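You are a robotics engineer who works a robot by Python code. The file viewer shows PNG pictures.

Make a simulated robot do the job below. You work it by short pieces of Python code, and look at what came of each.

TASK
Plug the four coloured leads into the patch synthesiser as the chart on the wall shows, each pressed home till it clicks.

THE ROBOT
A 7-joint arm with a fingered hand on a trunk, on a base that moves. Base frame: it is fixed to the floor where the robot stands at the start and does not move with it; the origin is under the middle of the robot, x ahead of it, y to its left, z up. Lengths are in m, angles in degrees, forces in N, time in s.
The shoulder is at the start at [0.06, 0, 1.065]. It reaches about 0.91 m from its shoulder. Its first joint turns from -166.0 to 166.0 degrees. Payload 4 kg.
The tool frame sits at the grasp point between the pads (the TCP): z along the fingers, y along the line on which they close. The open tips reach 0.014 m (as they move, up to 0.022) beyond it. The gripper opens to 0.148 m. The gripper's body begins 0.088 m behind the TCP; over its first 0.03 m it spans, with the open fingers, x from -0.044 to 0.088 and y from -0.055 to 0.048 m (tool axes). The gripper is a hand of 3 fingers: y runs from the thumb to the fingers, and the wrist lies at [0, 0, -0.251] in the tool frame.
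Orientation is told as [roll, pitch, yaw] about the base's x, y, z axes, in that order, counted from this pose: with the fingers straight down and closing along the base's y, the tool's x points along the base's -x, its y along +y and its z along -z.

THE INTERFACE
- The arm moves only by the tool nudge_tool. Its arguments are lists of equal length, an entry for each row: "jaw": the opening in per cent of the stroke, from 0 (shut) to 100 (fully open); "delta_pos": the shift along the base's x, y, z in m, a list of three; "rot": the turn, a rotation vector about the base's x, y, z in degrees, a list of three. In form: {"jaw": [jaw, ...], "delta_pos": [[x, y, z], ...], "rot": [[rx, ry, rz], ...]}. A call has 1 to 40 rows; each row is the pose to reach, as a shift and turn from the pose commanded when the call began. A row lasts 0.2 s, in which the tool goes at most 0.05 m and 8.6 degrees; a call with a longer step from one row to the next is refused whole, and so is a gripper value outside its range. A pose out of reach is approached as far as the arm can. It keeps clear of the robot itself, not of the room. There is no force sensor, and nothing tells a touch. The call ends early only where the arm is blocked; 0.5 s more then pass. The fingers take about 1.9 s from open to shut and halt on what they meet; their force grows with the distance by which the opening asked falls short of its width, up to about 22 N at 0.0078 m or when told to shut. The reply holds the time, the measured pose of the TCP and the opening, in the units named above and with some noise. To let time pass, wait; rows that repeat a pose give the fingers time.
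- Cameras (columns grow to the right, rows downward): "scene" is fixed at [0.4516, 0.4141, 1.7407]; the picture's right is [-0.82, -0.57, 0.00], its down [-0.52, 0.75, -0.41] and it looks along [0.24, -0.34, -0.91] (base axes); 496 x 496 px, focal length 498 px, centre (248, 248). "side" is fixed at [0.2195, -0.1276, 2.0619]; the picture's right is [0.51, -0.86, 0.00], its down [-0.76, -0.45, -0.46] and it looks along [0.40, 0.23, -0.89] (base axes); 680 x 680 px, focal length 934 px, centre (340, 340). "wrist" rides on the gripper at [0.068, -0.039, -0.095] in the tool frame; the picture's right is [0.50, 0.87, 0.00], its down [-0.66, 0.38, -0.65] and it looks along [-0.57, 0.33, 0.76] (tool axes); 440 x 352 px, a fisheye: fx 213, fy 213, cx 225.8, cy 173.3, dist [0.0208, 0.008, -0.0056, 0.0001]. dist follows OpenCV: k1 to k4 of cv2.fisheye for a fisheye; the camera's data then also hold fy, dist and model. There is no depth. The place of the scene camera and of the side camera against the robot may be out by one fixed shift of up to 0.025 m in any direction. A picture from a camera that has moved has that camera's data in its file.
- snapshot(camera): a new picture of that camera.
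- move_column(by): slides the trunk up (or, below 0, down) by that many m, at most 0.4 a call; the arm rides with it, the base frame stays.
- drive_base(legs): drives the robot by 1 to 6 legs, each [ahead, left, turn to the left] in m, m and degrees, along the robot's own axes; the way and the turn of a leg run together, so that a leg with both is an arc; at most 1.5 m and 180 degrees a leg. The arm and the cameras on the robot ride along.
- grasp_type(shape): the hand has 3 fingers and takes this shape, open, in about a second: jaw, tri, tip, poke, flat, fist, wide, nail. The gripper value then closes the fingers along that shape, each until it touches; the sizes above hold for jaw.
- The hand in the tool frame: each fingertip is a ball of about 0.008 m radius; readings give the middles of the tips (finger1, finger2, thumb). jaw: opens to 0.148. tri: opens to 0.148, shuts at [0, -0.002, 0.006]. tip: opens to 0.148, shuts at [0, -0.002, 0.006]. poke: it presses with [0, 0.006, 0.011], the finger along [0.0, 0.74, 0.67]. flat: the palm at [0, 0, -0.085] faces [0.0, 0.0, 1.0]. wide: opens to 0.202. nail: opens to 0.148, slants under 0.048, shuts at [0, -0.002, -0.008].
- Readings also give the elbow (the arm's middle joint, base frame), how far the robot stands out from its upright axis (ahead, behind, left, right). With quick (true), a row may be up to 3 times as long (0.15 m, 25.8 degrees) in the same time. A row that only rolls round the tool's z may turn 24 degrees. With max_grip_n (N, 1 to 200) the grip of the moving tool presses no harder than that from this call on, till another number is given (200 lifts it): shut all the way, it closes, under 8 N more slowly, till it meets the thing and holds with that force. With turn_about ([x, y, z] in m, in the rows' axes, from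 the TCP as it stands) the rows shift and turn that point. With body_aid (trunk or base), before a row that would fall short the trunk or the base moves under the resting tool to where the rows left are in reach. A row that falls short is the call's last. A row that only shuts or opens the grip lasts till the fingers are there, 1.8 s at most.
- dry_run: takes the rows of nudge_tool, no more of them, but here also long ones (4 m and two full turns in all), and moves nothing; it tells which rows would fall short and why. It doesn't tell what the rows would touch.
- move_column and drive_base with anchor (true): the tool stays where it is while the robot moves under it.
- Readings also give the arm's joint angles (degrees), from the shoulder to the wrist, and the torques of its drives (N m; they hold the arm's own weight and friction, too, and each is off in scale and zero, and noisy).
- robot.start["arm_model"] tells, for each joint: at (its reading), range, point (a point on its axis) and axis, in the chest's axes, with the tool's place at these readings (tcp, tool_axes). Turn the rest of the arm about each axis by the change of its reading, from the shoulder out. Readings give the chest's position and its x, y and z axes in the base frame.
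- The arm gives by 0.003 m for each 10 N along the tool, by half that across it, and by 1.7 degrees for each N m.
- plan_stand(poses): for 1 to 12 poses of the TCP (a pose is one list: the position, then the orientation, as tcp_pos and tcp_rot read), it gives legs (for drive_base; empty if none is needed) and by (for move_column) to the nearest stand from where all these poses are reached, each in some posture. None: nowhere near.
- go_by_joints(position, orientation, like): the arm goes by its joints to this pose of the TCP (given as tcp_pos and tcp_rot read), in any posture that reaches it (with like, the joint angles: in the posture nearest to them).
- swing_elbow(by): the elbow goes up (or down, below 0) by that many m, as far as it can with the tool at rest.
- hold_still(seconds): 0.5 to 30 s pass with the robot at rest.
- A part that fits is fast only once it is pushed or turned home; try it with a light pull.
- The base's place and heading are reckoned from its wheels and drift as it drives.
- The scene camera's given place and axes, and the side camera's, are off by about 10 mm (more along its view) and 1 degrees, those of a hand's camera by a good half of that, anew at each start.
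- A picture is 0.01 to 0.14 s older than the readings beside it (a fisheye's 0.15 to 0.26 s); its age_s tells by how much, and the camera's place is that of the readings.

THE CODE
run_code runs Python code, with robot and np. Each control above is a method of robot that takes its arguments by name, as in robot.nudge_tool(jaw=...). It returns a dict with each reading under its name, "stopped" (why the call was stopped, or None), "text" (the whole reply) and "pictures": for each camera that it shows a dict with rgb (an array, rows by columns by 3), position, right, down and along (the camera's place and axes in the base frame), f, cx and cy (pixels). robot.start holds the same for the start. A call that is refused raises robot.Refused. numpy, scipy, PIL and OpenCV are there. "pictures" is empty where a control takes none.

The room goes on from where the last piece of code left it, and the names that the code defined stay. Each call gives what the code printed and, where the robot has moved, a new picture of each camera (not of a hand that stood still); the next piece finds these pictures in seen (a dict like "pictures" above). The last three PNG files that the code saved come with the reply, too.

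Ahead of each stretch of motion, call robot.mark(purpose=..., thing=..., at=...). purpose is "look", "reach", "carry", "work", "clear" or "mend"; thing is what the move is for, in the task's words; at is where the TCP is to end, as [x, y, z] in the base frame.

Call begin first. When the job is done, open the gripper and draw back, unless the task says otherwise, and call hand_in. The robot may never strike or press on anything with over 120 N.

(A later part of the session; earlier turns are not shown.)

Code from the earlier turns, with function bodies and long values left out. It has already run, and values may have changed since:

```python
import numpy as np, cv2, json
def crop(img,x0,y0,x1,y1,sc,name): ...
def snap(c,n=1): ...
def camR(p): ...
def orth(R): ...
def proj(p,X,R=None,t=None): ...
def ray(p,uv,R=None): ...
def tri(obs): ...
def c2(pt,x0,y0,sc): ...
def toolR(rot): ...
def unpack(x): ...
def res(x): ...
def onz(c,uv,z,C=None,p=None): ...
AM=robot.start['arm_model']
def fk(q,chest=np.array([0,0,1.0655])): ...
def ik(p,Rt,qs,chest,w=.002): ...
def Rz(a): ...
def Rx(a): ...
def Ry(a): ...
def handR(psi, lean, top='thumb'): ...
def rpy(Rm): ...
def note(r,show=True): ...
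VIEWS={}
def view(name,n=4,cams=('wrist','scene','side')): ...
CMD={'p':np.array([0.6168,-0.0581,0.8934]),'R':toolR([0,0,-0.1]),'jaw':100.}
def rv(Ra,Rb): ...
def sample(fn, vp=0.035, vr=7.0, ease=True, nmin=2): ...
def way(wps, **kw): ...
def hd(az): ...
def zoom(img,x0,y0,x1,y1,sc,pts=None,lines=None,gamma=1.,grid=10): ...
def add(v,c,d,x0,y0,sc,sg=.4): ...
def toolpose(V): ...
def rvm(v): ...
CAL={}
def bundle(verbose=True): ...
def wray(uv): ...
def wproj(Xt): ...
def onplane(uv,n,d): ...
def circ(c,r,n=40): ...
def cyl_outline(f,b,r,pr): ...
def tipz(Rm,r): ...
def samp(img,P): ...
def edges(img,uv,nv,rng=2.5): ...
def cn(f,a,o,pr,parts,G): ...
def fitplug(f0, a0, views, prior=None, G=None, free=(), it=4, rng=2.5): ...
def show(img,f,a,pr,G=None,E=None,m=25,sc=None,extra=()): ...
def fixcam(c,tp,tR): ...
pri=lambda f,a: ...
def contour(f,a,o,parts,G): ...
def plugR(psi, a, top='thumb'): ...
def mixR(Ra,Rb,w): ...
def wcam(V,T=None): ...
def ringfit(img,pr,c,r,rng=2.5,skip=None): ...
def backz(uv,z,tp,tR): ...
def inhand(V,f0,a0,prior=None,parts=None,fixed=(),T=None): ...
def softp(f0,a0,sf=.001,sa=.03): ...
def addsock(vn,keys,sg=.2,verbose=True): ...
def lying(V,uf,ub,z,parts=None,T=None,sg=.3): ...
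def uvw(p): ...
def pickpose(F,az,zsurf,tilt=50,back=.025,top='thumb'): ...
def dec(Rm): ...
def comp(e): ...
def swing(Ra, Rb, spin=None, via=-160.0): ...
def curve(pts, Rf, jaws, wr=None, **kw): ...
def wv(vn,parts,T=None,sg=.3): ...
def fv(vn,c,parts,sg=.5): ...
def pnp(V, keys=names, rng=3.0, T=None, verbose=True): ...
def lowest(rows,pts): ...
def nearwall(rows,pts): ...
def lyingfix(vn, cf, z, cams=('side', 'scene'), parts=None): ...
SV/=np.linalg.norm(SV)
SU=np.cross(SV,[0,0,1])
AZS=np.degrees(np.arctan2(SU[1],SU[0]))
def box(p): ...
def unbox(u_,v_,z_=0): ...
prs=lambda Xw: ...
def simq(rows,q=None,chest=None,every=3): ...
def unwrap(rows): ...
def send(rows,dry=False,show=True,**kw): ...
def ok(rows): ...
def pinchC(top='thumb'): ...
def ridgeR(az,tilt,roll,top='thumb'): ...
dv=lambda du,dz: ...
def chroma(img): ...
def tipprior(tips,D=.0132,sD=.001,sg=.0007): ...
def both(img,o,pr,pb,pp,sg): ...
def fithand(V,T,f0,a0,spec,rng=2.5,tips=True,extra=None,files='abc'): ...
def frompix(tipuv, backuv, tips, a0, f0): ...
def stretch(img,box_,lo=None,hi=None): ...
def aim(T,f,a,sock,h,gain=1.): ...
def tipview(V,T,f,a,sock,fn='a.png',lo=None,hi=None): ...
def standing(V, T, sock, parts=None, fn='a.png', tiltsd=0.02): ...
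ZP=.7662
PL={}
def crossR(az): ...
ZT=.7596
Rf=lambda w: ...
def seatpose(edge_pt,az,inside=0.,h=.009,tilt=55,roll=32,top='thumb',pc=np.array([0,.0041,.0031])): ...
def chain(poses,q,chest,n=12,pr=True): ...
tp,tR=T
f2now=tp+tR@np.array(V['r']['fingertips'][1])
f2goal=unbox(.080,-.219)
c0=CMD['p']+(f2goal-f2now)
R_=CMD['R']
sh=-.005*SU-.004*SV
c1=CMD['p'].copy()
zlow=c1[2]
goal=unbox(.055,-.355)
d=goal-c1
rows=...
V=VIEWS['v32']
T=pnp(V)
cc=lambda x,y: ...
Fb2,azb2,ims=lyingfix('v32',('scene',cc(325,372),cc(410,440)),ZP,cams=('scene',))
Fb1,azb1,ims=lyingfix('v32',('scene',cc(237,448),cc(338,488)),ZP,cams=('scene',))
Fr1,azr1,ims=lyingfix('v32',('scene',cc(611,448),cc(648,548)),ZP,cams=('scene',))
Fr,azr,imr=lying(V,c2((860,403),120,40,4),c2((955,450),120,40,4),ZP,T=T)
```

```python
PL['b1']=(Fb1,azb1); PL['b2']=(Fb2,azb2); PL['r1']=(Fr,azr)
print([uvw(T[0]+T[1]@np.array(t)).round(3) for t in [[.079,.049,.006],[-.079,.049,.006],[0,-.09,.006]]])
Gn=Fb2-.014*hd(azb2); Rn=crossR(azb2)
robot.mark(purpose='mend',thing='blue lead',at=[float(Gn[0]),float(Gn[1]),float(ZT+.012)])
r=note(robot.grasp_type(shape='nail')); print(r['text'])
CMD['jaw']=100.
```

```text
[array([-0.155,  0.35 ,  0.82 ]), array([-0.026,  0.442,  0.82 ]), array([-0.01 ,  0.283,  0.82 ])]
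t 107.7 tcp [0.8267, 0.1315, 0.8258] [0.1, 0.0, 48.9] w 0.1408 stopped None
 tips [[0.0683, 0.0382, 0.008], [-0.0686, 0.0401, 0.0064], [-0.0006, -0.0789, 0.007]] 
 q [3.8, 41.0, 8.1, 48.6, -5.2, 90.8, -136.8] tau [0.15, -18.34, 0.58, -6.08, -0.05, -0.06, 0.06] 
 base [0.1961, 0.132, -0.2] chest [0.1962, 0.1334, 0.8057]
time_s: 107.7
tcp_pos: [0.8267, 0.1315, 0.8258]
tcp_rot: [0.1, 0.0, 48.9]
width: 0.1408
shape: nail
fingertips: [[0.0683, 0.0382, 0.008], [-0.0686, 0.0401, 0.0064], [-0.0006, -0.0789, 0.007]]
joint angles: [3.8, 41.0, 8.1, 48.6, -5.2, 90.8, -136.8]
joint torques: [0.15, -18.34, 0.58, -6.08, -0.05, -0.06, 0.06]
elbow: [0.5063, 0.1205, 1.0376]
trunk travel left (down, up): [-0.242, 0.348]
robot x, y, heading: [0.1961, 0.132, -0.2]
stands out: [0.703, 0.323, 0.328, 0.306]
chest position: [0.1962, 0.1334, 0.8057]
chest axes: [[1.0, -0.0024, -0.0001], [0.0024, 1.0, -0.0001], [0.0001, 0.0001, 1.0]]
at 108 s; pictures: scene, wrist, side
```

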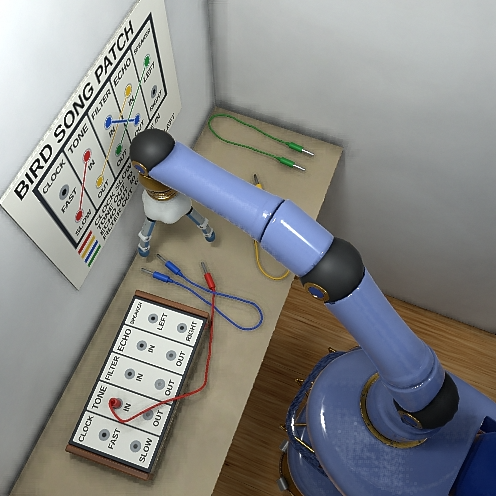

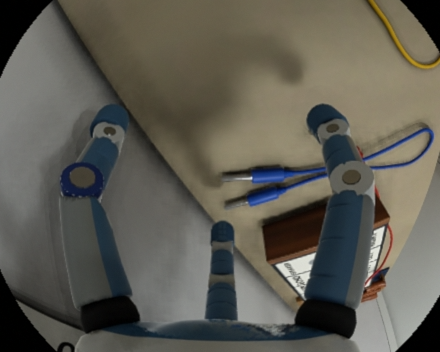

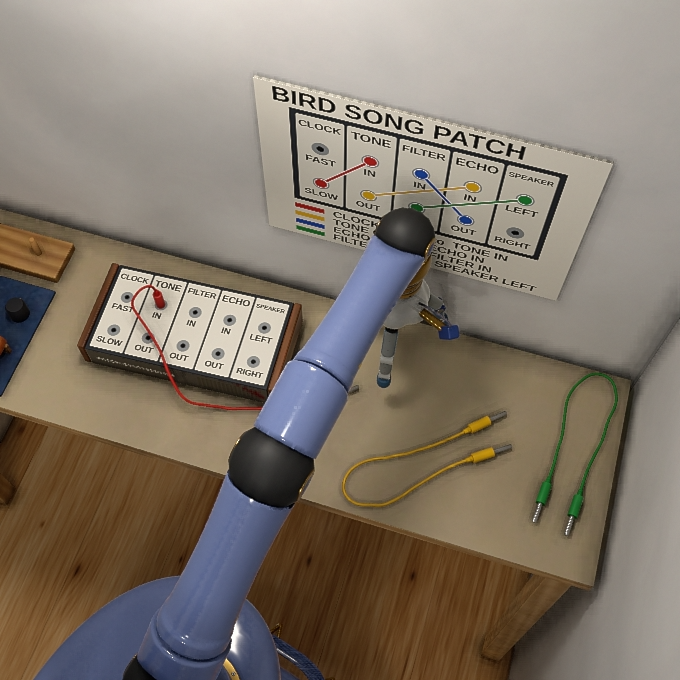

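```python
OFF=np.array([.0008,-.0015,-.0008])
Rn=crossR(azb2+3); Gn=Fb2-.010*hd(azb2)+.0062*hd(azb2-90); Gn[2]=ZT+.034
p0=CMD['p'].copy(); p1=Gn-OFF
rows=[(p0+(p1-p0)*w+[0,0,dz],mixR(CMD['R'],Rn,w),j) for w,j,dz in [(.02,88,0),(.08,76,0),(.2,64,.003),(.36,52,.005),(.55,40,.006),(.75,30,.005),(.92,22,.002),(1,20,0),(1,20,0)]]
r=send(rows,max_grip_n=8)
V=view('v33'); T=pnp(V)
zoom(V['wrist']['f32'],130,100,330,260,6,gamma=.7).save('a.png')
zoom(V['scene']['f32'],125,215,215,295,12,gamma=.8).save('b.png')
zoom(V['side']['f32'],310,280,420,380,10,gamma=.8).save('c.png')
print([box(T[0]+T[1]@np.array(t)).round(4) for t in V['r']['fingertips']])
```

```text
t 110.1 err mm [-0.1 -1.  -2.8] deg [-0.1 -0.1 -0.1] w 0.0299 tips [[19.5, 11.7, -7.9], [-19.9, 11.8, -8.5], [-1.5, -26.3, -8.1]] 
  q [0.9, 34.4, 10.6, 66.0, -6.1, 80.1, -138.2] tau [0.16, -16.4, 0.64, -6.48, 0.01, 0.02, 0.03]
pnp ['FIN', 'EIN', 'LEFT'] shift mm [-0.5 -1.  -0.3] deg [-0.05 -0.02 -0.11] cost 0.5
[array([ 0.0252, -0.2416, -0.0141]), array([ 0.0552, -0.2161, -0.0135]), array([ 0.0658, -0.257 , -0.0139])]
at 110 s; pictures: scene, wrist, side, a.png, b.png, c.png
```

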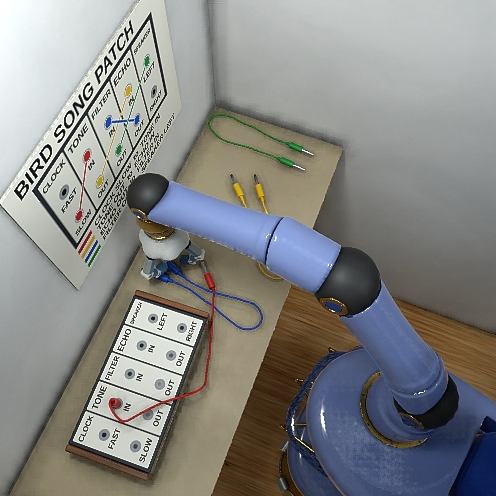

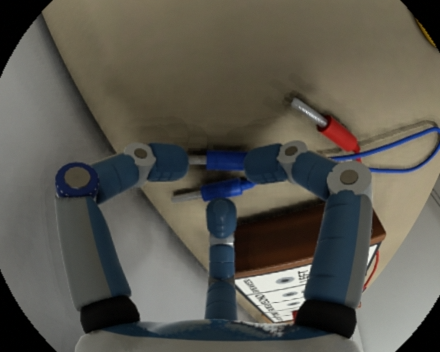

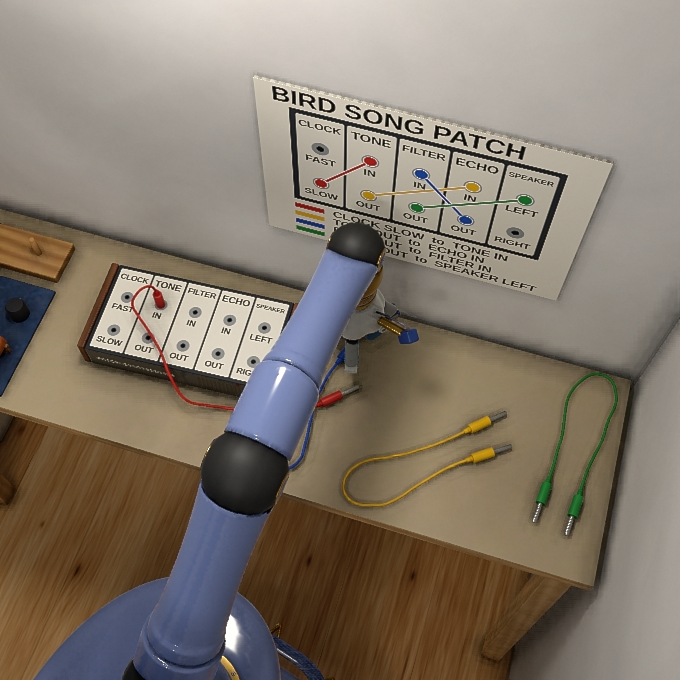

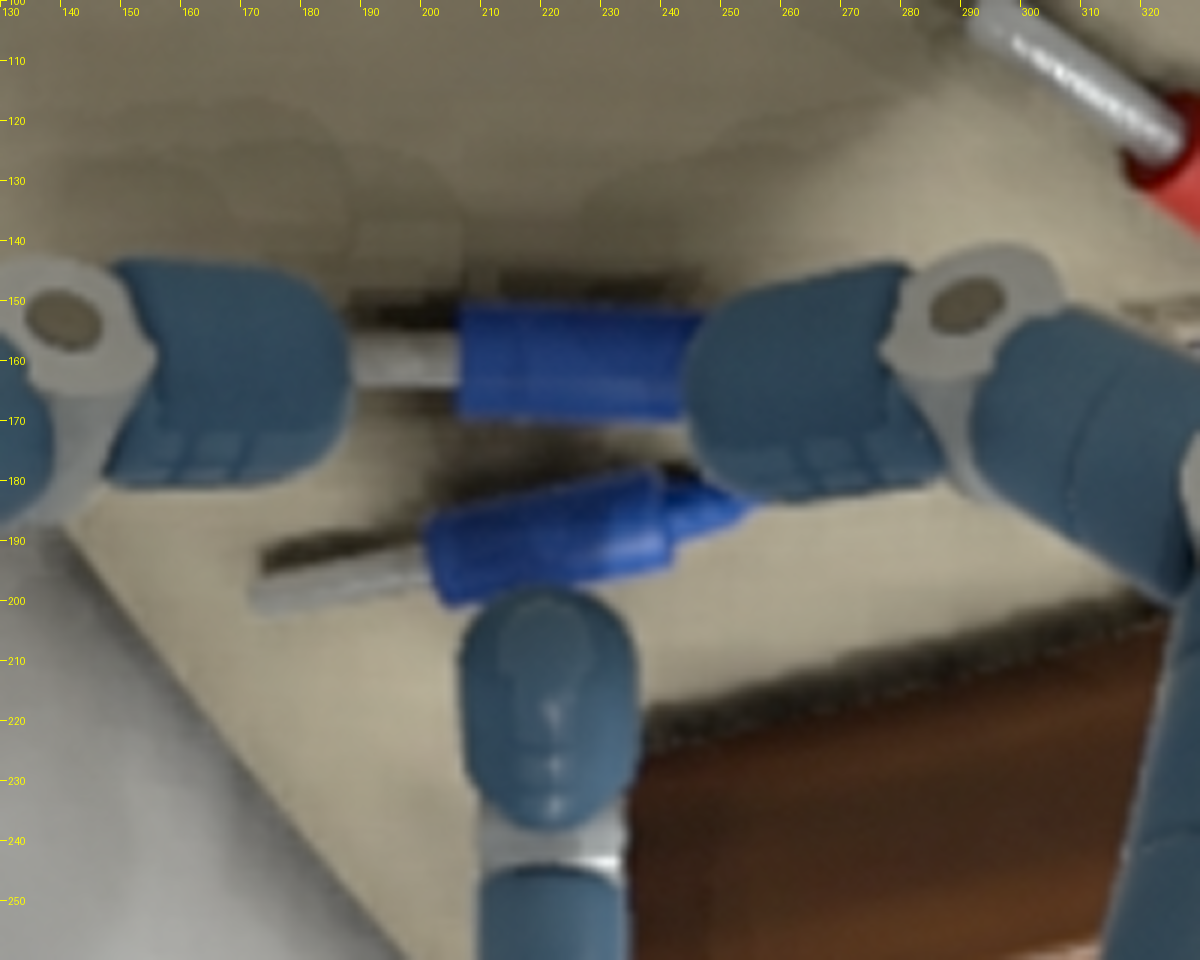

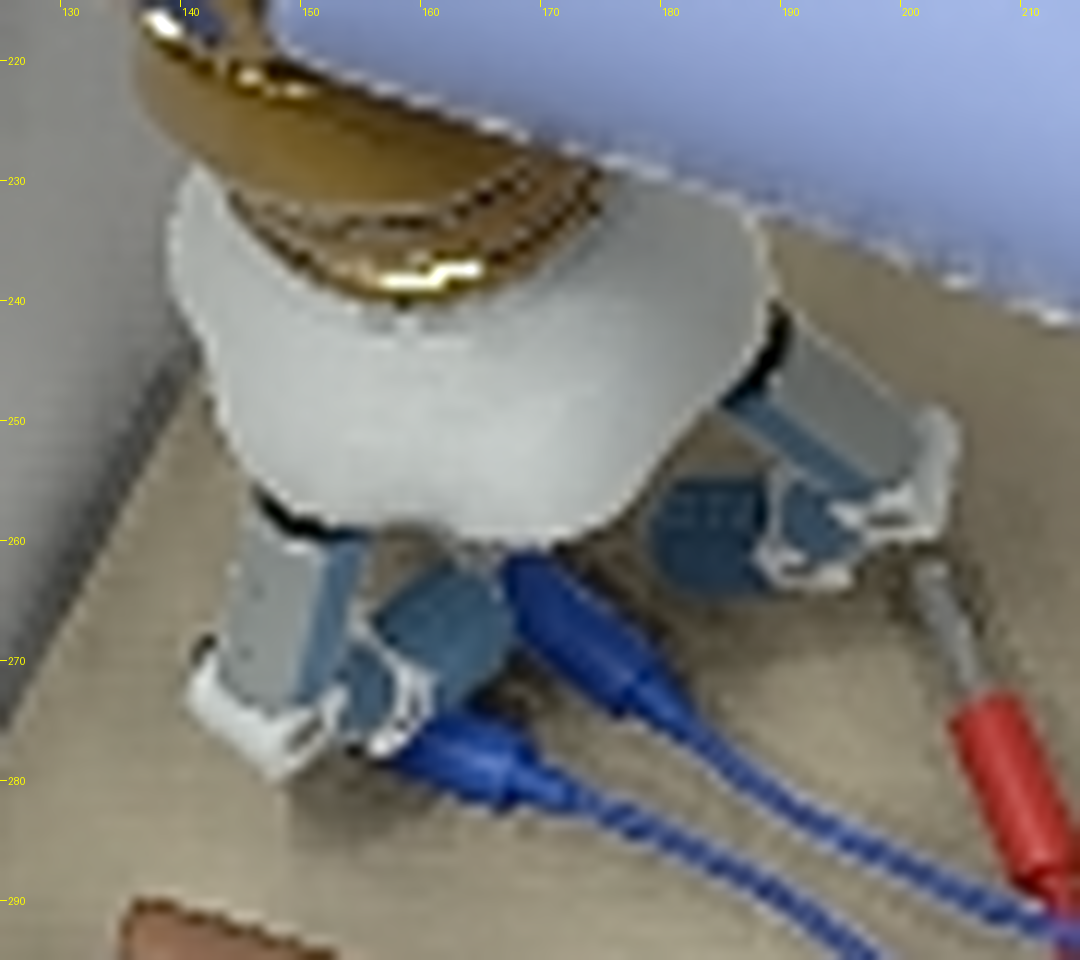

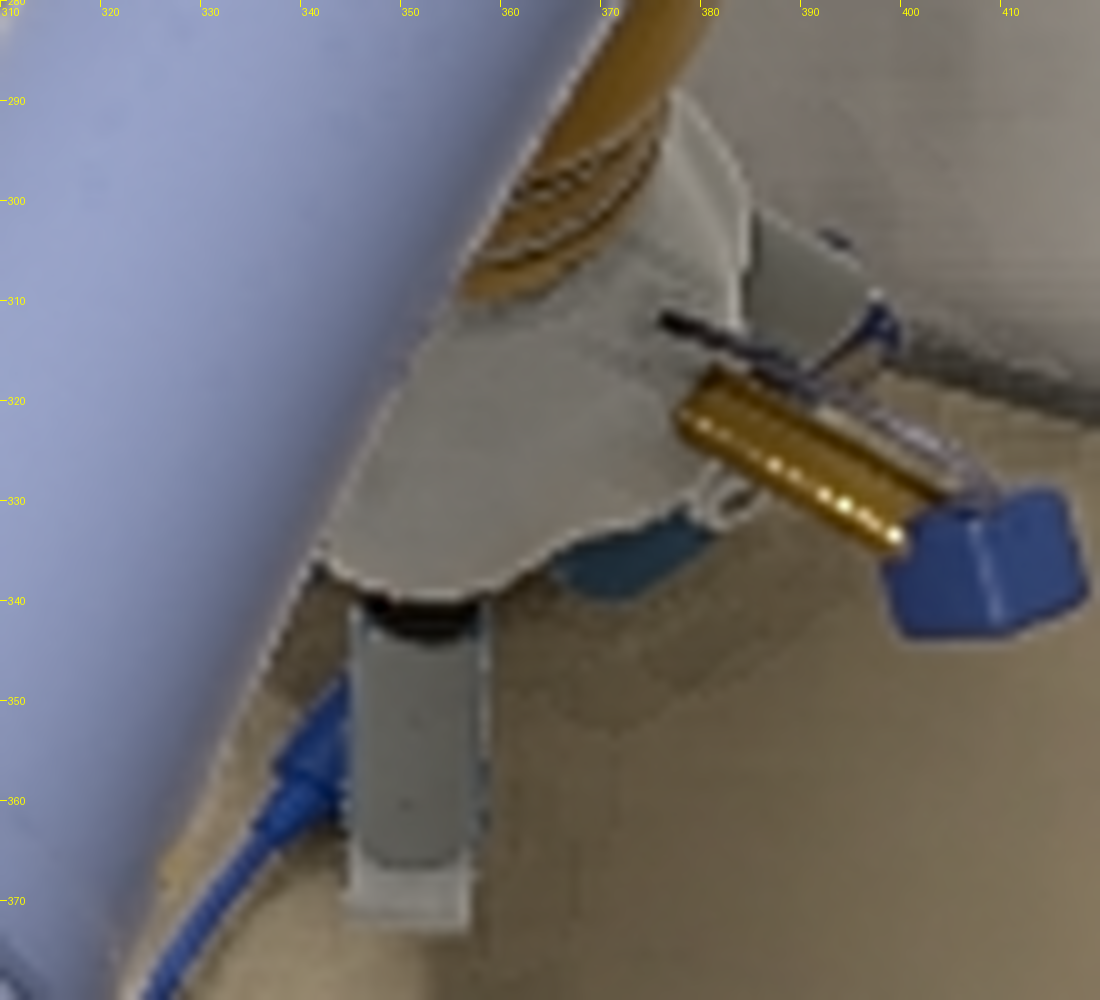

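```python
def tipsw(T,V): return np.array([T[0]+T[1]@np.array(t) for t in V['r']['fingertips']])
OFF=T[0]-CMD['p']; print(OFF)
OFF=np.array([.0005,-.0015,-.0015])
tf2=np.array([-.0199,.0118,-.0082])
def posef2(u,v,h,azb):
    Rm=crossR(AZS+azb); p=unbox(u,v); p[2]=ZT+h; return p-Rm@tf2-OFF,Rm
rows=[(*posef2(.066,-.2225,.033,-26),20),(*posef2(.0745,-.228,.023,-31),20),(*posef2(.0763,-.2293,.014,-33),20),(*posef2(.0763,-.2293,.009,-33),20),
      (*posef2(.0745,-.235,.0085,-34),20),(*posef2(.071,-.244,.0085,-37),20),(*posef2(.067,-.253,.0085,-41),20),(*posef2(.065,-.256,.0085,-43),20)]
print(nearwall(rows,[[0,-.08,-.04],[-.069,.04,-.04]]))
if ok(rows):
    r=send(rows)
    V=view('v34'); T=pnp(V)
    zoom(V['wrist']['f32'],130,100,330,260,6,gamma=.7).save('a.png')
    zoom(V['scene']['f32'],125,215,225,305,11,gamma=.8).save('b.png')
    print([box(t).round(4) for t in tipsw(T,V)],tipsw(T,V)[:,2]-ZT)
```

```text
[ 0.0007 -0.0007 -0.0023]
[np.float64(-0.021), np.float64(-0.023)]
every row is in reach
t 112.0 err mm [-0.7  0.2  0.8] deg [ 0.3 -0.1  0.1] w 0.0297 tips [[19.1, 12.2, -7.7], [-19.2, 12.1, -7.8], [0.4, -23.2, -8.6]] 
  q [0.7, 36.8, 3.9, 67.2, -2.1, 76.0, -120.9] tau [-0.15, -16.96, 0.2, -6.46, -0.08, 0.07, 0.07]
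pnp ['EIN', 'RIGHT'] shift mm [ 1.5 -5.7 -0.1] deg [-0.04  0.02 -0.11] cost 0.8
[array([ 0.0273, -0.271 , -0.0454]), array([ 0.064 , -0.26  , -0.0451]), array([ 0.0555, -0.2995, -0.0445])] [0.0091 0.0094 0.01  ]
at 112 s; pictures: scene, wrist, side, a.png, b.png
```

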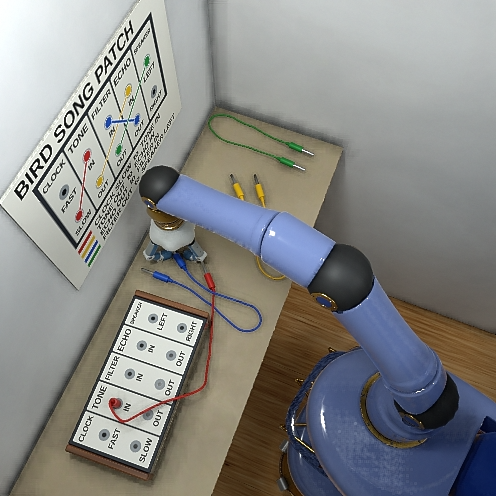

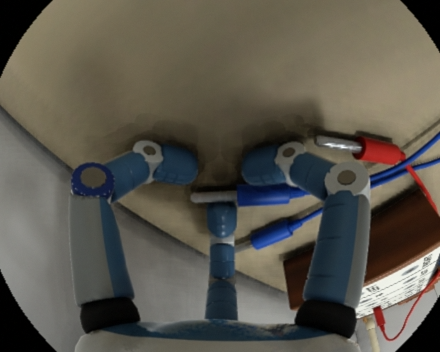

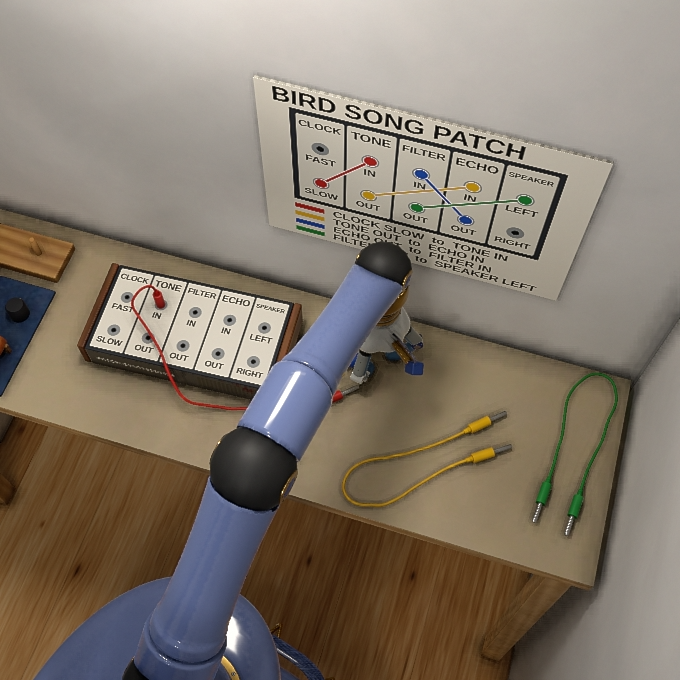

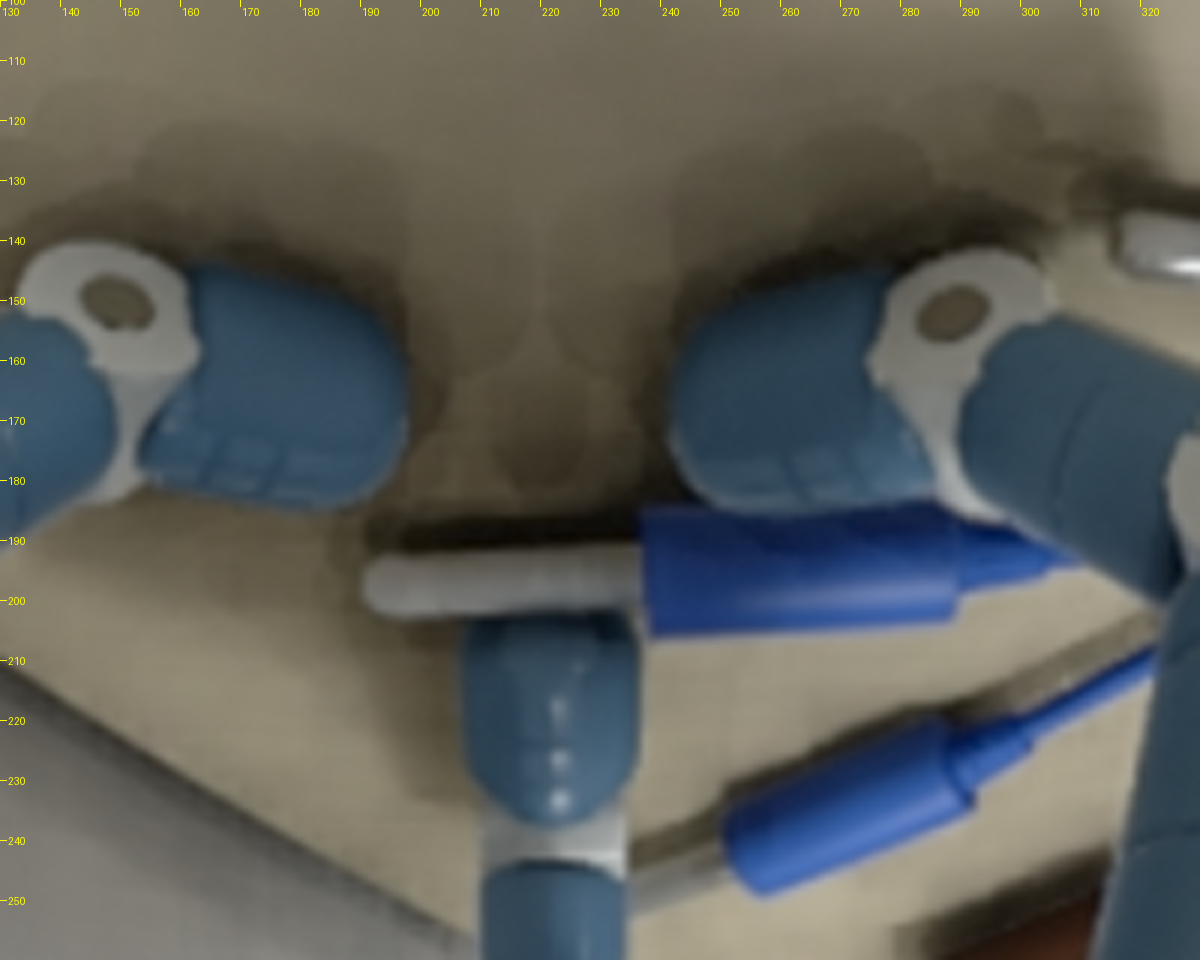

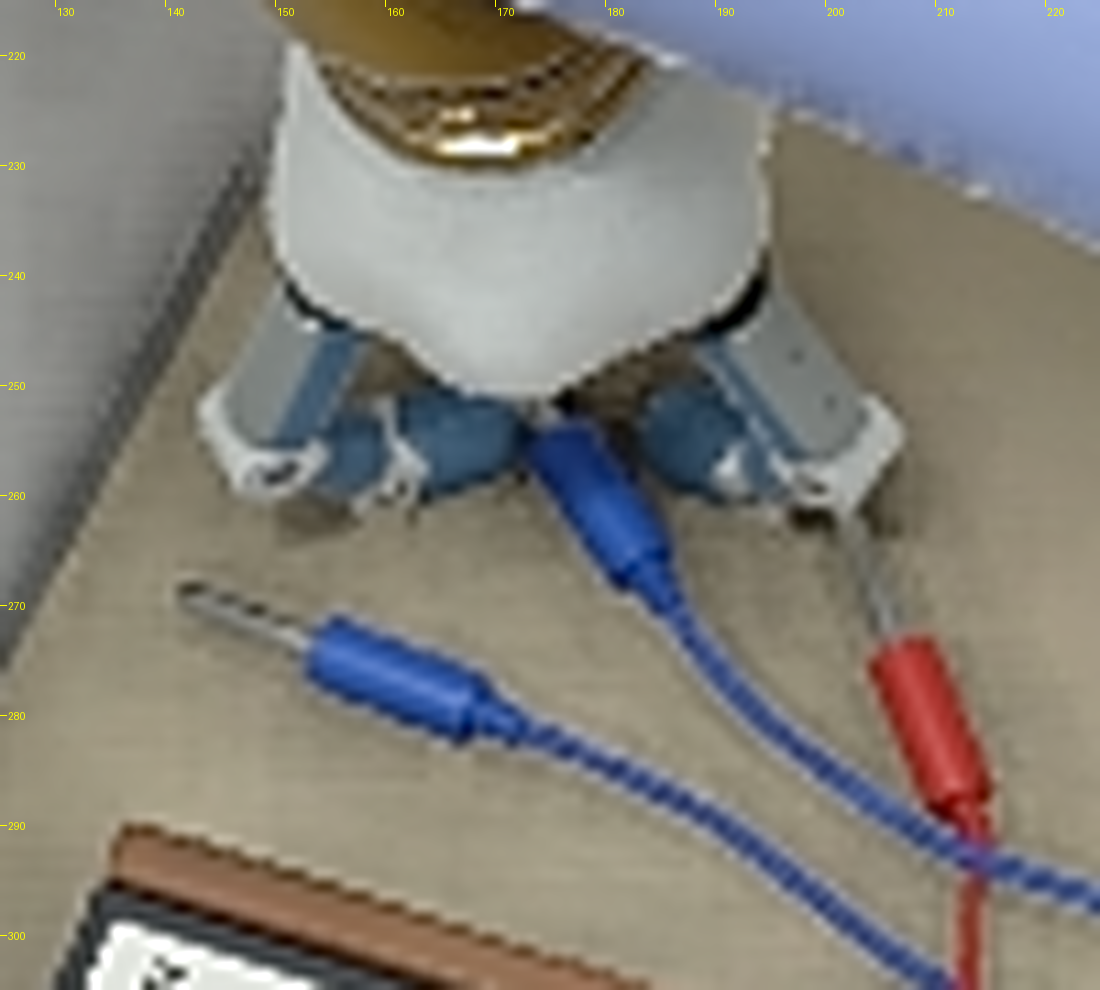

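```python
tp,tR=toolpose(V); T=(tp+np.array([.0005,-.0015,0]),tR)
F_,az_,im=lying(V,c2((640,572),130,100,6),c2((955,562),130,100,6),ZP,T=T); im.save('c.png')
tw=tipsw(T,V); print([( round((t-F_)@hd(az_),4), round((t-F_)@hd(az_+90),4), round(t[2]-ZT,4)) for t in tw], az_-AZS)
Rn=crossR(az_+3)
g=F_-.011*hd(az_)+.0157*hd(az_+90); g[2]=ZT+.0045
off=T[0]-CMD['p']; off[2]=-.0008
c0=g-Rn@tf2-off; p0=CMD['p'].copy(); print(c0-p0)
lat=((c0-p0)@hd(az_+90))*hd(az_+90); lon=((c0-p0)@hd(az_))*hd(az_)
rows=[(p0+lat*.9+.15*lon+[0,0,.001],mixR(CMD['R'],Rn,.4),20),(p0+lat+.6*lon+[0,0,.001],mixR(CMD['R'],Rn,.8),20),(p0+lat+lon,Rn,20),(c0,Rn,20),(c0,Rn,0)]
robot.mark(purpose='mend',thing='blue lead',at=[float(x) for x in c0])
r=send(rows,max_grip_n=5)
V=view('v35')
zoom(V['wrist']['f32'],130,100,330,260,6,gamma=.7).save('a.png')
```

```text
front [0.8053 0.1615 0.7665] az -23.2 cost 48.8
[(np.float64(-0.0108), np.float64(-0.0203), np.float64(0.0092)), (np.float64(0.0102), np.float64(0.0118), np.float64(0.0095)), (np.float64(0.0291), np.float64(-0.0239), np.float64(0.01))] -39.904105604146054
[-0.0164  0.0108 -0.0047]
t 113.8 err mm [-1.3  0.3  3. ] deg [ 0.  -0.4  0.2] w 0.0208 tips [[15.0, 7.3, -8.7], [-16.2, 8.6, -9.5], [-0.2, -17.9, -8.4]] 
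  q [0.4, 33.5, 5.4, 73.2, -3.1, 73.0, -125.1] tau [0.15, -11.87, 0.32, -3.5, -0.03, -0.07, 0.03]
at 114 s; pictures: scene, wrist, side, c.png, a.png
```

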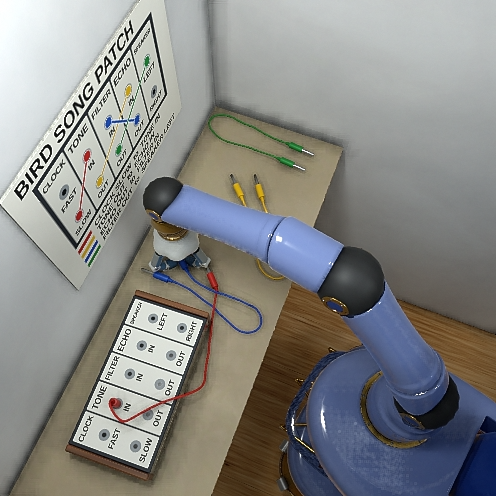

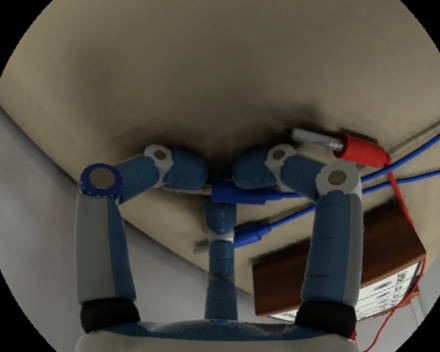

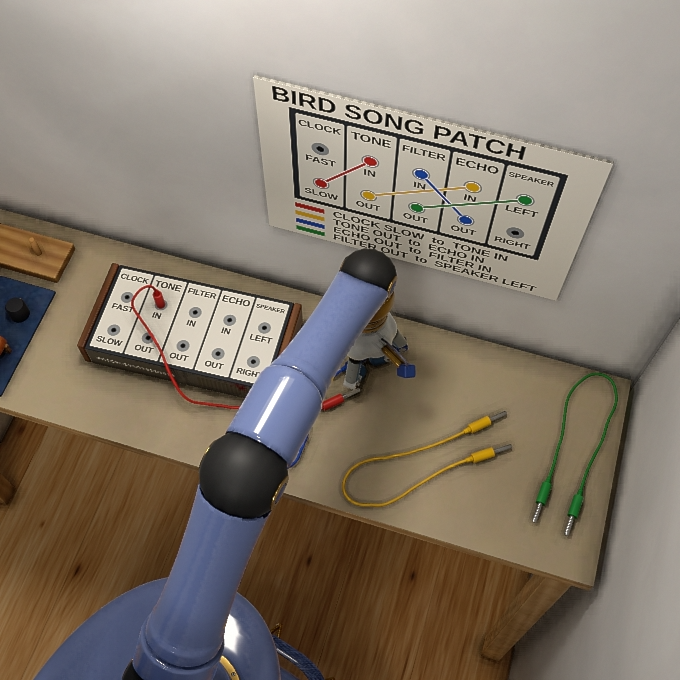

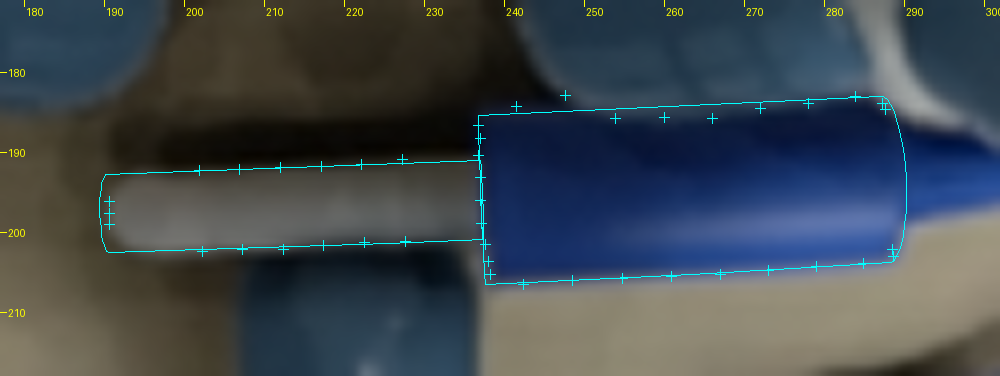

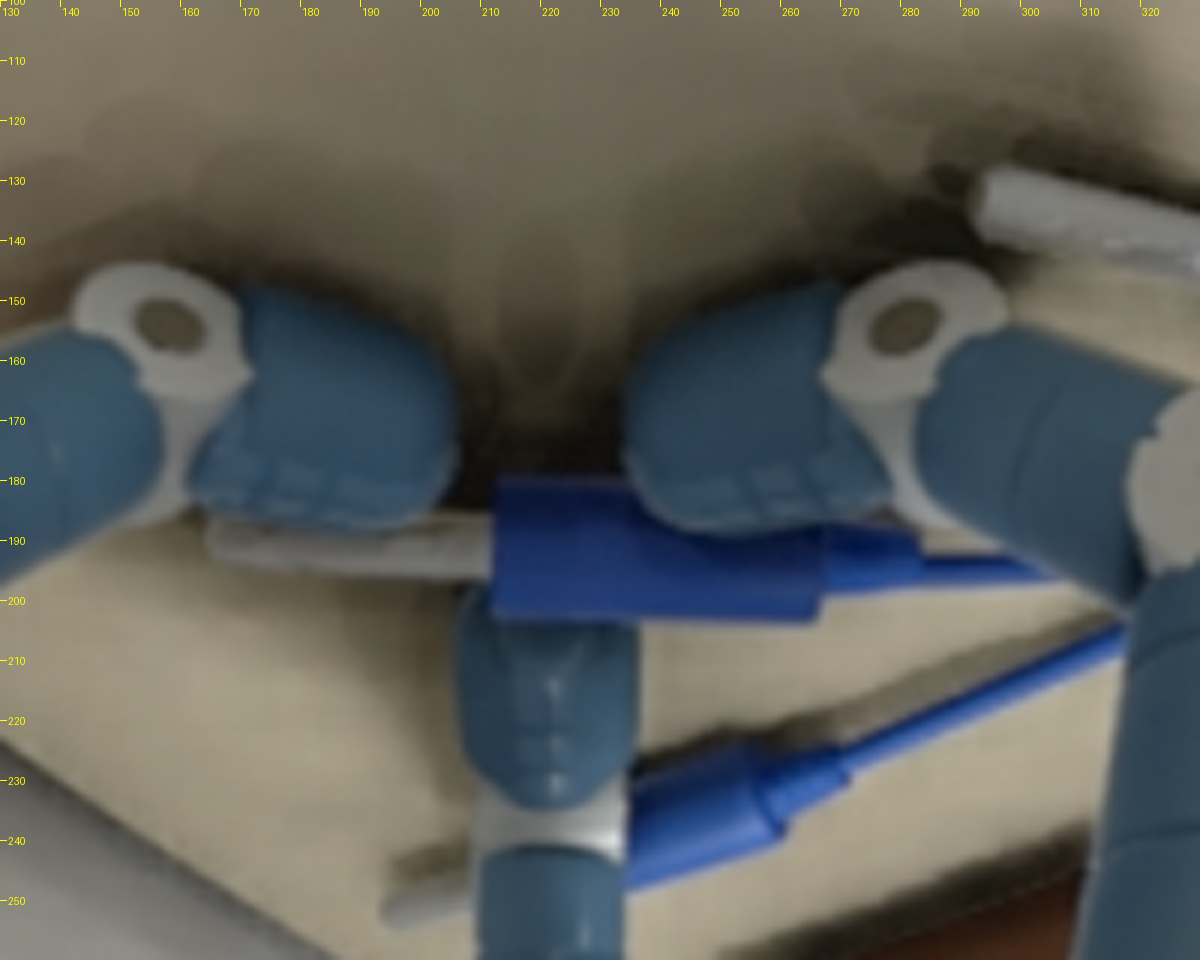

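```python
tp,tR=toolpose(V); T=(tp+np.array([.0005,-.0015,0]),tR)
pts=[('side','Rb',1,-.012,-.002,5),('side','Rb',-1,-.012,-.002,5),('side','Rb',1,-.03,-.014,4),('side','Rp',1,.002,.007,3),('side','Rp',-1,.002,.007,3),('front',[-60,-45,45,60]),('tip',),('back',[-110,-120,110,120])]
F=backz(c2((495,548),130,100,6),ZP+.002,*T); B=backz(c2((822,555),130,100,6),ZP+.002,*T); a=(F-B)/np.linalg.norm(F-B); print(np.linalg.norm(F-B))
for h in [0,.001,.002,.003,.004,.005]:
    F=backz(c2((495,548),130,100,6),ZP+h,*T); B=backz(c2((822,555),130,100,6),ZP+h,*T); Tp=backz(c2((207,540),130,100,6),ZP+h,*T); a=(F-B)/np.linalg.norm(F-B)
    w=tipsw(T,V)-F
    print(h,np.linalg.norm(F-B).round(4),np.linalg.norm(Tp-B).round(4),np.linalg.norm(w-np.outer(w@a,a),axis=1),w@a)
print(tipsw(T,V)[:,2]-ZT)
V4=VIEWS['v34']; T4=(toolpose(V4)[0],toolpose(V4)[1])
F=backz(c2((640,572),130,100,6),ZP,*T4); B=backz(c2((955,562),130,100,6),ZP,*T4); Tp=backz(c2((362,586),130,100,6),ZP,*T4); print(np.linalg.norm(F-B),np.linalg.norm(Tp-B))
```

```text
0.032337966974010875
0 0.0331 0.0627 [0.0148 0.0137 0.0133] [-0.0181 -0.0045  0.0113]
0.001 0.0327 0.062 [0.0137 0.0145 0.0122] [-0.018  -0.0045  0.0114]
0.002 0.0323 0.0613 [0.0127 0.0155 0.0112] [-0.018  -0.0044  0.0114]
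0.003 0.032 0.0606 [0.0117 0.0164 0.0102] [-0.0179 -0.0044  0.0115]
0.004 0.0316 0.0599 [0.0109 0.0175 0.0094] [-0.0178 -0.0043  0.0116]
0.005 0.0312 0.0592 [0.0102 0.0186 0.0088] [-0.0178 -0.0042  0.0116]
[0.0084 0.0094 0.0083]
0.033612114144238946 0.06292832031456824
at 114 s; pictures: none, as the robot has not moved
```

```python
c1=CMD['p'].copy(); R_=CMD['R']; zlow=c1[2]
rows=[(c1+[0,0,.003],R_,0),(c1+[0,0,.007],R_,0),(c1+[0,0,.014],R_,0),(c1+[0,0,.022],R_,0),(c1+[0,0,.030],R_,0)]
r=send(rows)
V=view('v36')
zoom(V['wrist']['f32'],130,100,330,260,6,gamma=.7).save('a.png')
zoom(V['scene']['f32'],120,210,290,350,7,gamma=.8).save('b.png')
```

```text
t 115.5 err mm [-0.5 -0.4 -1. ] deg [ 0.1 -0.2  0.2] w 0.0151 tips [[12.7, 7.2, -10.3], [-16.2, 8.6, -9.5], [0.4, -10.9, -8.5]] 
  q [0.5, 32.8, 5.7, 69.7, -3.1, 77.4, -125.1] tau [0.27, -16.06, 0.45, -6.69, -0.04, 0.06, 0.03]
at 115 s; pictures: scene, wrist, side, a.png, b.png
```

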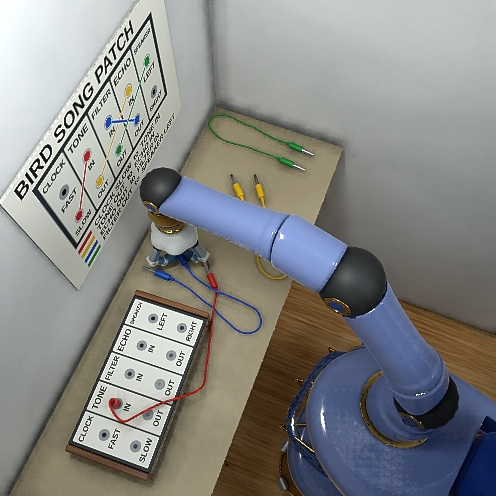

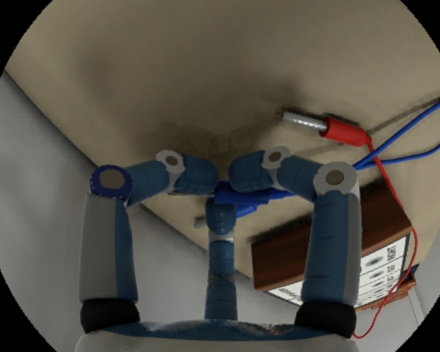

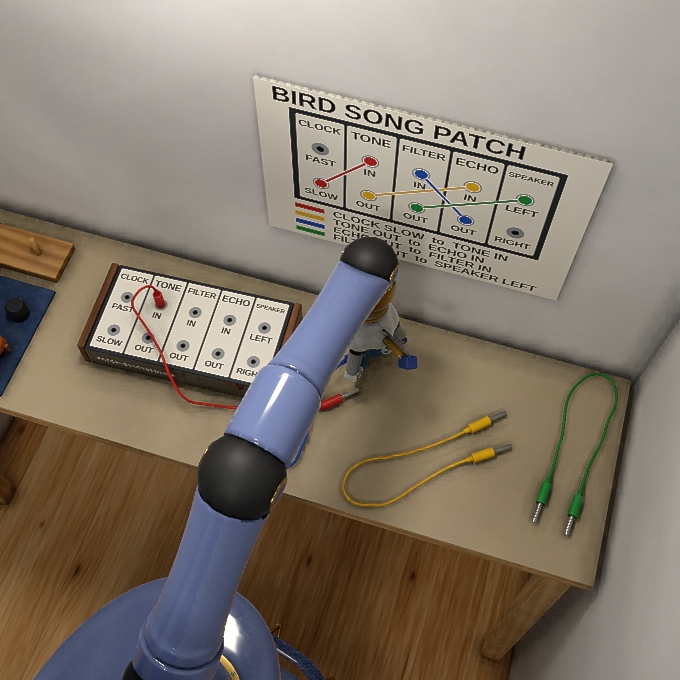

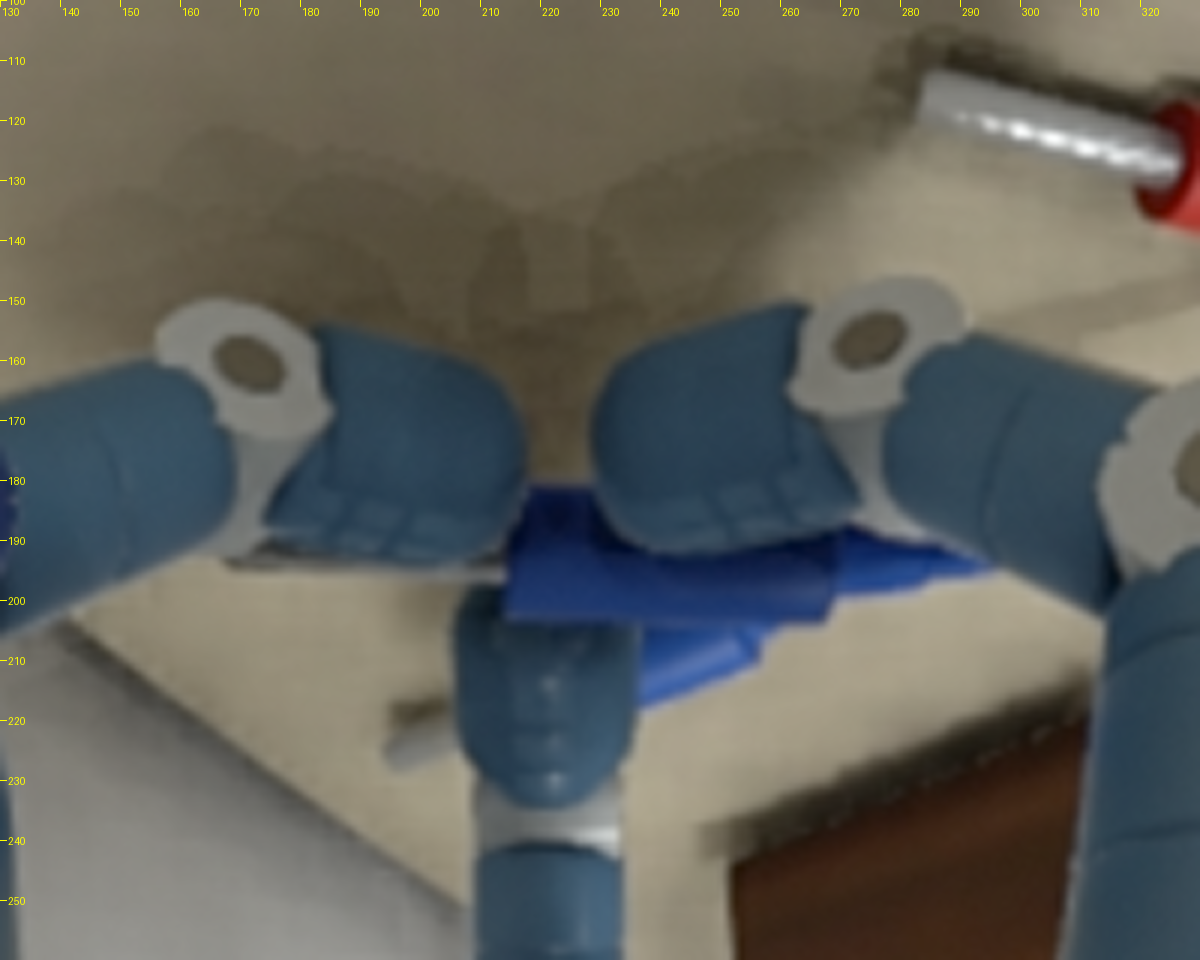

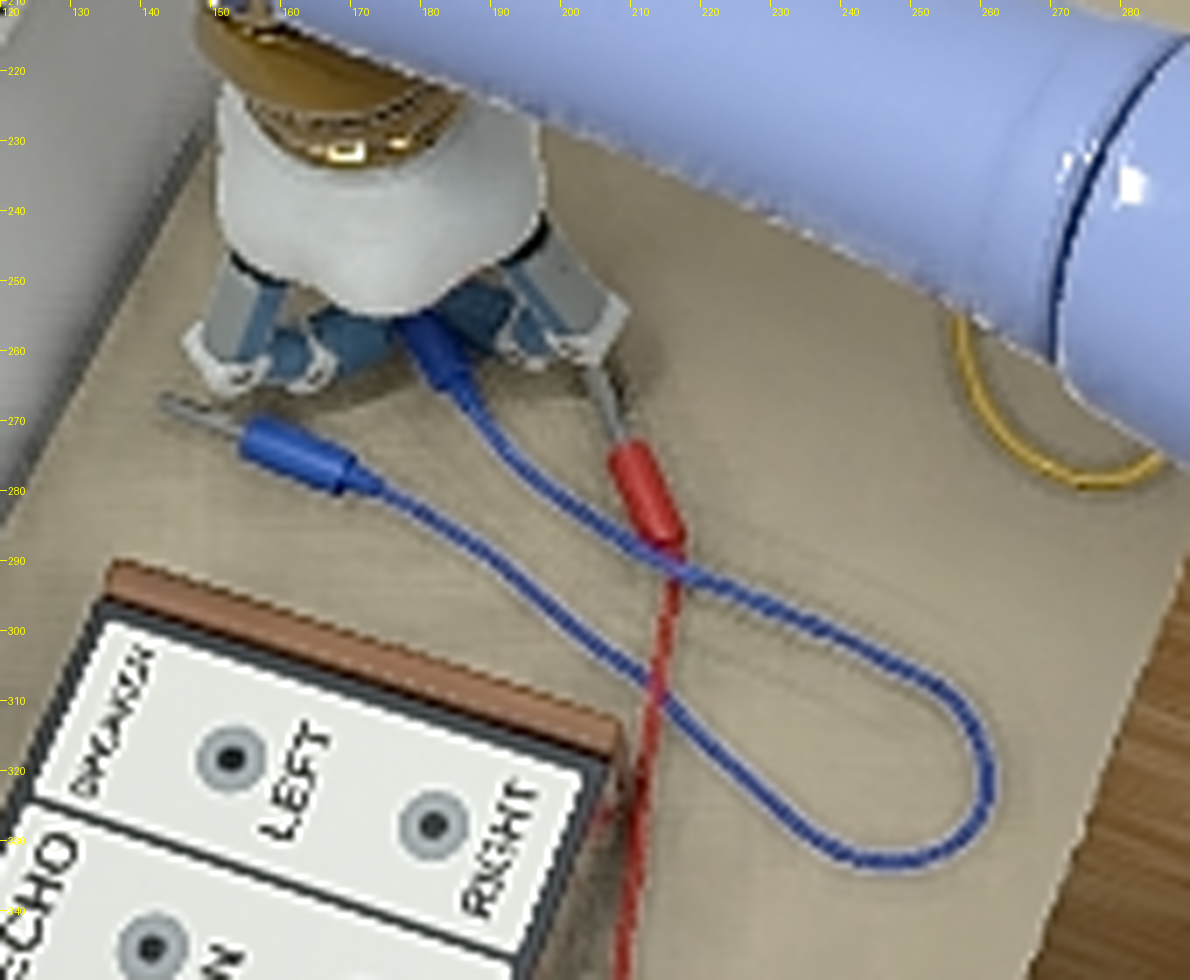

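```python
for px in [(256,240),(258,262),(265,275),(276,279),(286,274)]: print(box(onz('scene',np.array(px,float),ZT+.002,CAL['C'])).round(3))
c2_=CMD['p'].copy(); print(box(c2_))
goal=unbox(.030,-.358); goal[2]=zlow+.0035
robot.mark(purpose='mend',thing='blue lead',at=[float(x) for x in goal])
d=goal-c2_; d[2]=0
b=c2_.copy(); b[2]=zlow
rows=[(b+w*d+[0,0,h],R_,0) for w,h in [(.02,.038),(.08,.048),(.2,.056),(.37,.06),(.56,.06),(.75,.054),(.89,.042),(.97,.027),(1,.013),(1,.0045)]]
rows+=[(goal,R_,12),(goal,R_,22)]
r=send(rows)
V=view('v37')
zoom(V['wrist']['f32'],130,60,440,300,4,gamma=.7,grid=20).save('a.png')
zoom(V['scene']['f32'],120,170,310,350,6,gamma=.8).save('b.png')
```

```text
[-0.099 -0.348 -0.052]
[-0.118 -0.301 -0.052]
[-0.141 -0.278 -0.052]
[-0.165 -0.277 -0.052]
[-0.181 -0.294 -0.052]
[ 0.0368 -0.2564 -0.0274]
t 118.8 err mm [-0.1 -0.3 -0.7] deg [ 0.1 -0.3  0.2] w 0.0338 tips [[20.2, 12.1, -7.6], [-23.4, 14.0, -8.1], [0.4, -23.5, -8.4]] 
  q [10.1, 39.2, 5.0, 63.3, -3.1, 77.3, -135.5] tau [0.22, -17.32, 0.36, -5.55, -0.07, -0.16, 0.06]
at 119 s; pictures: scene, wrist, side, a.png, b.png
```

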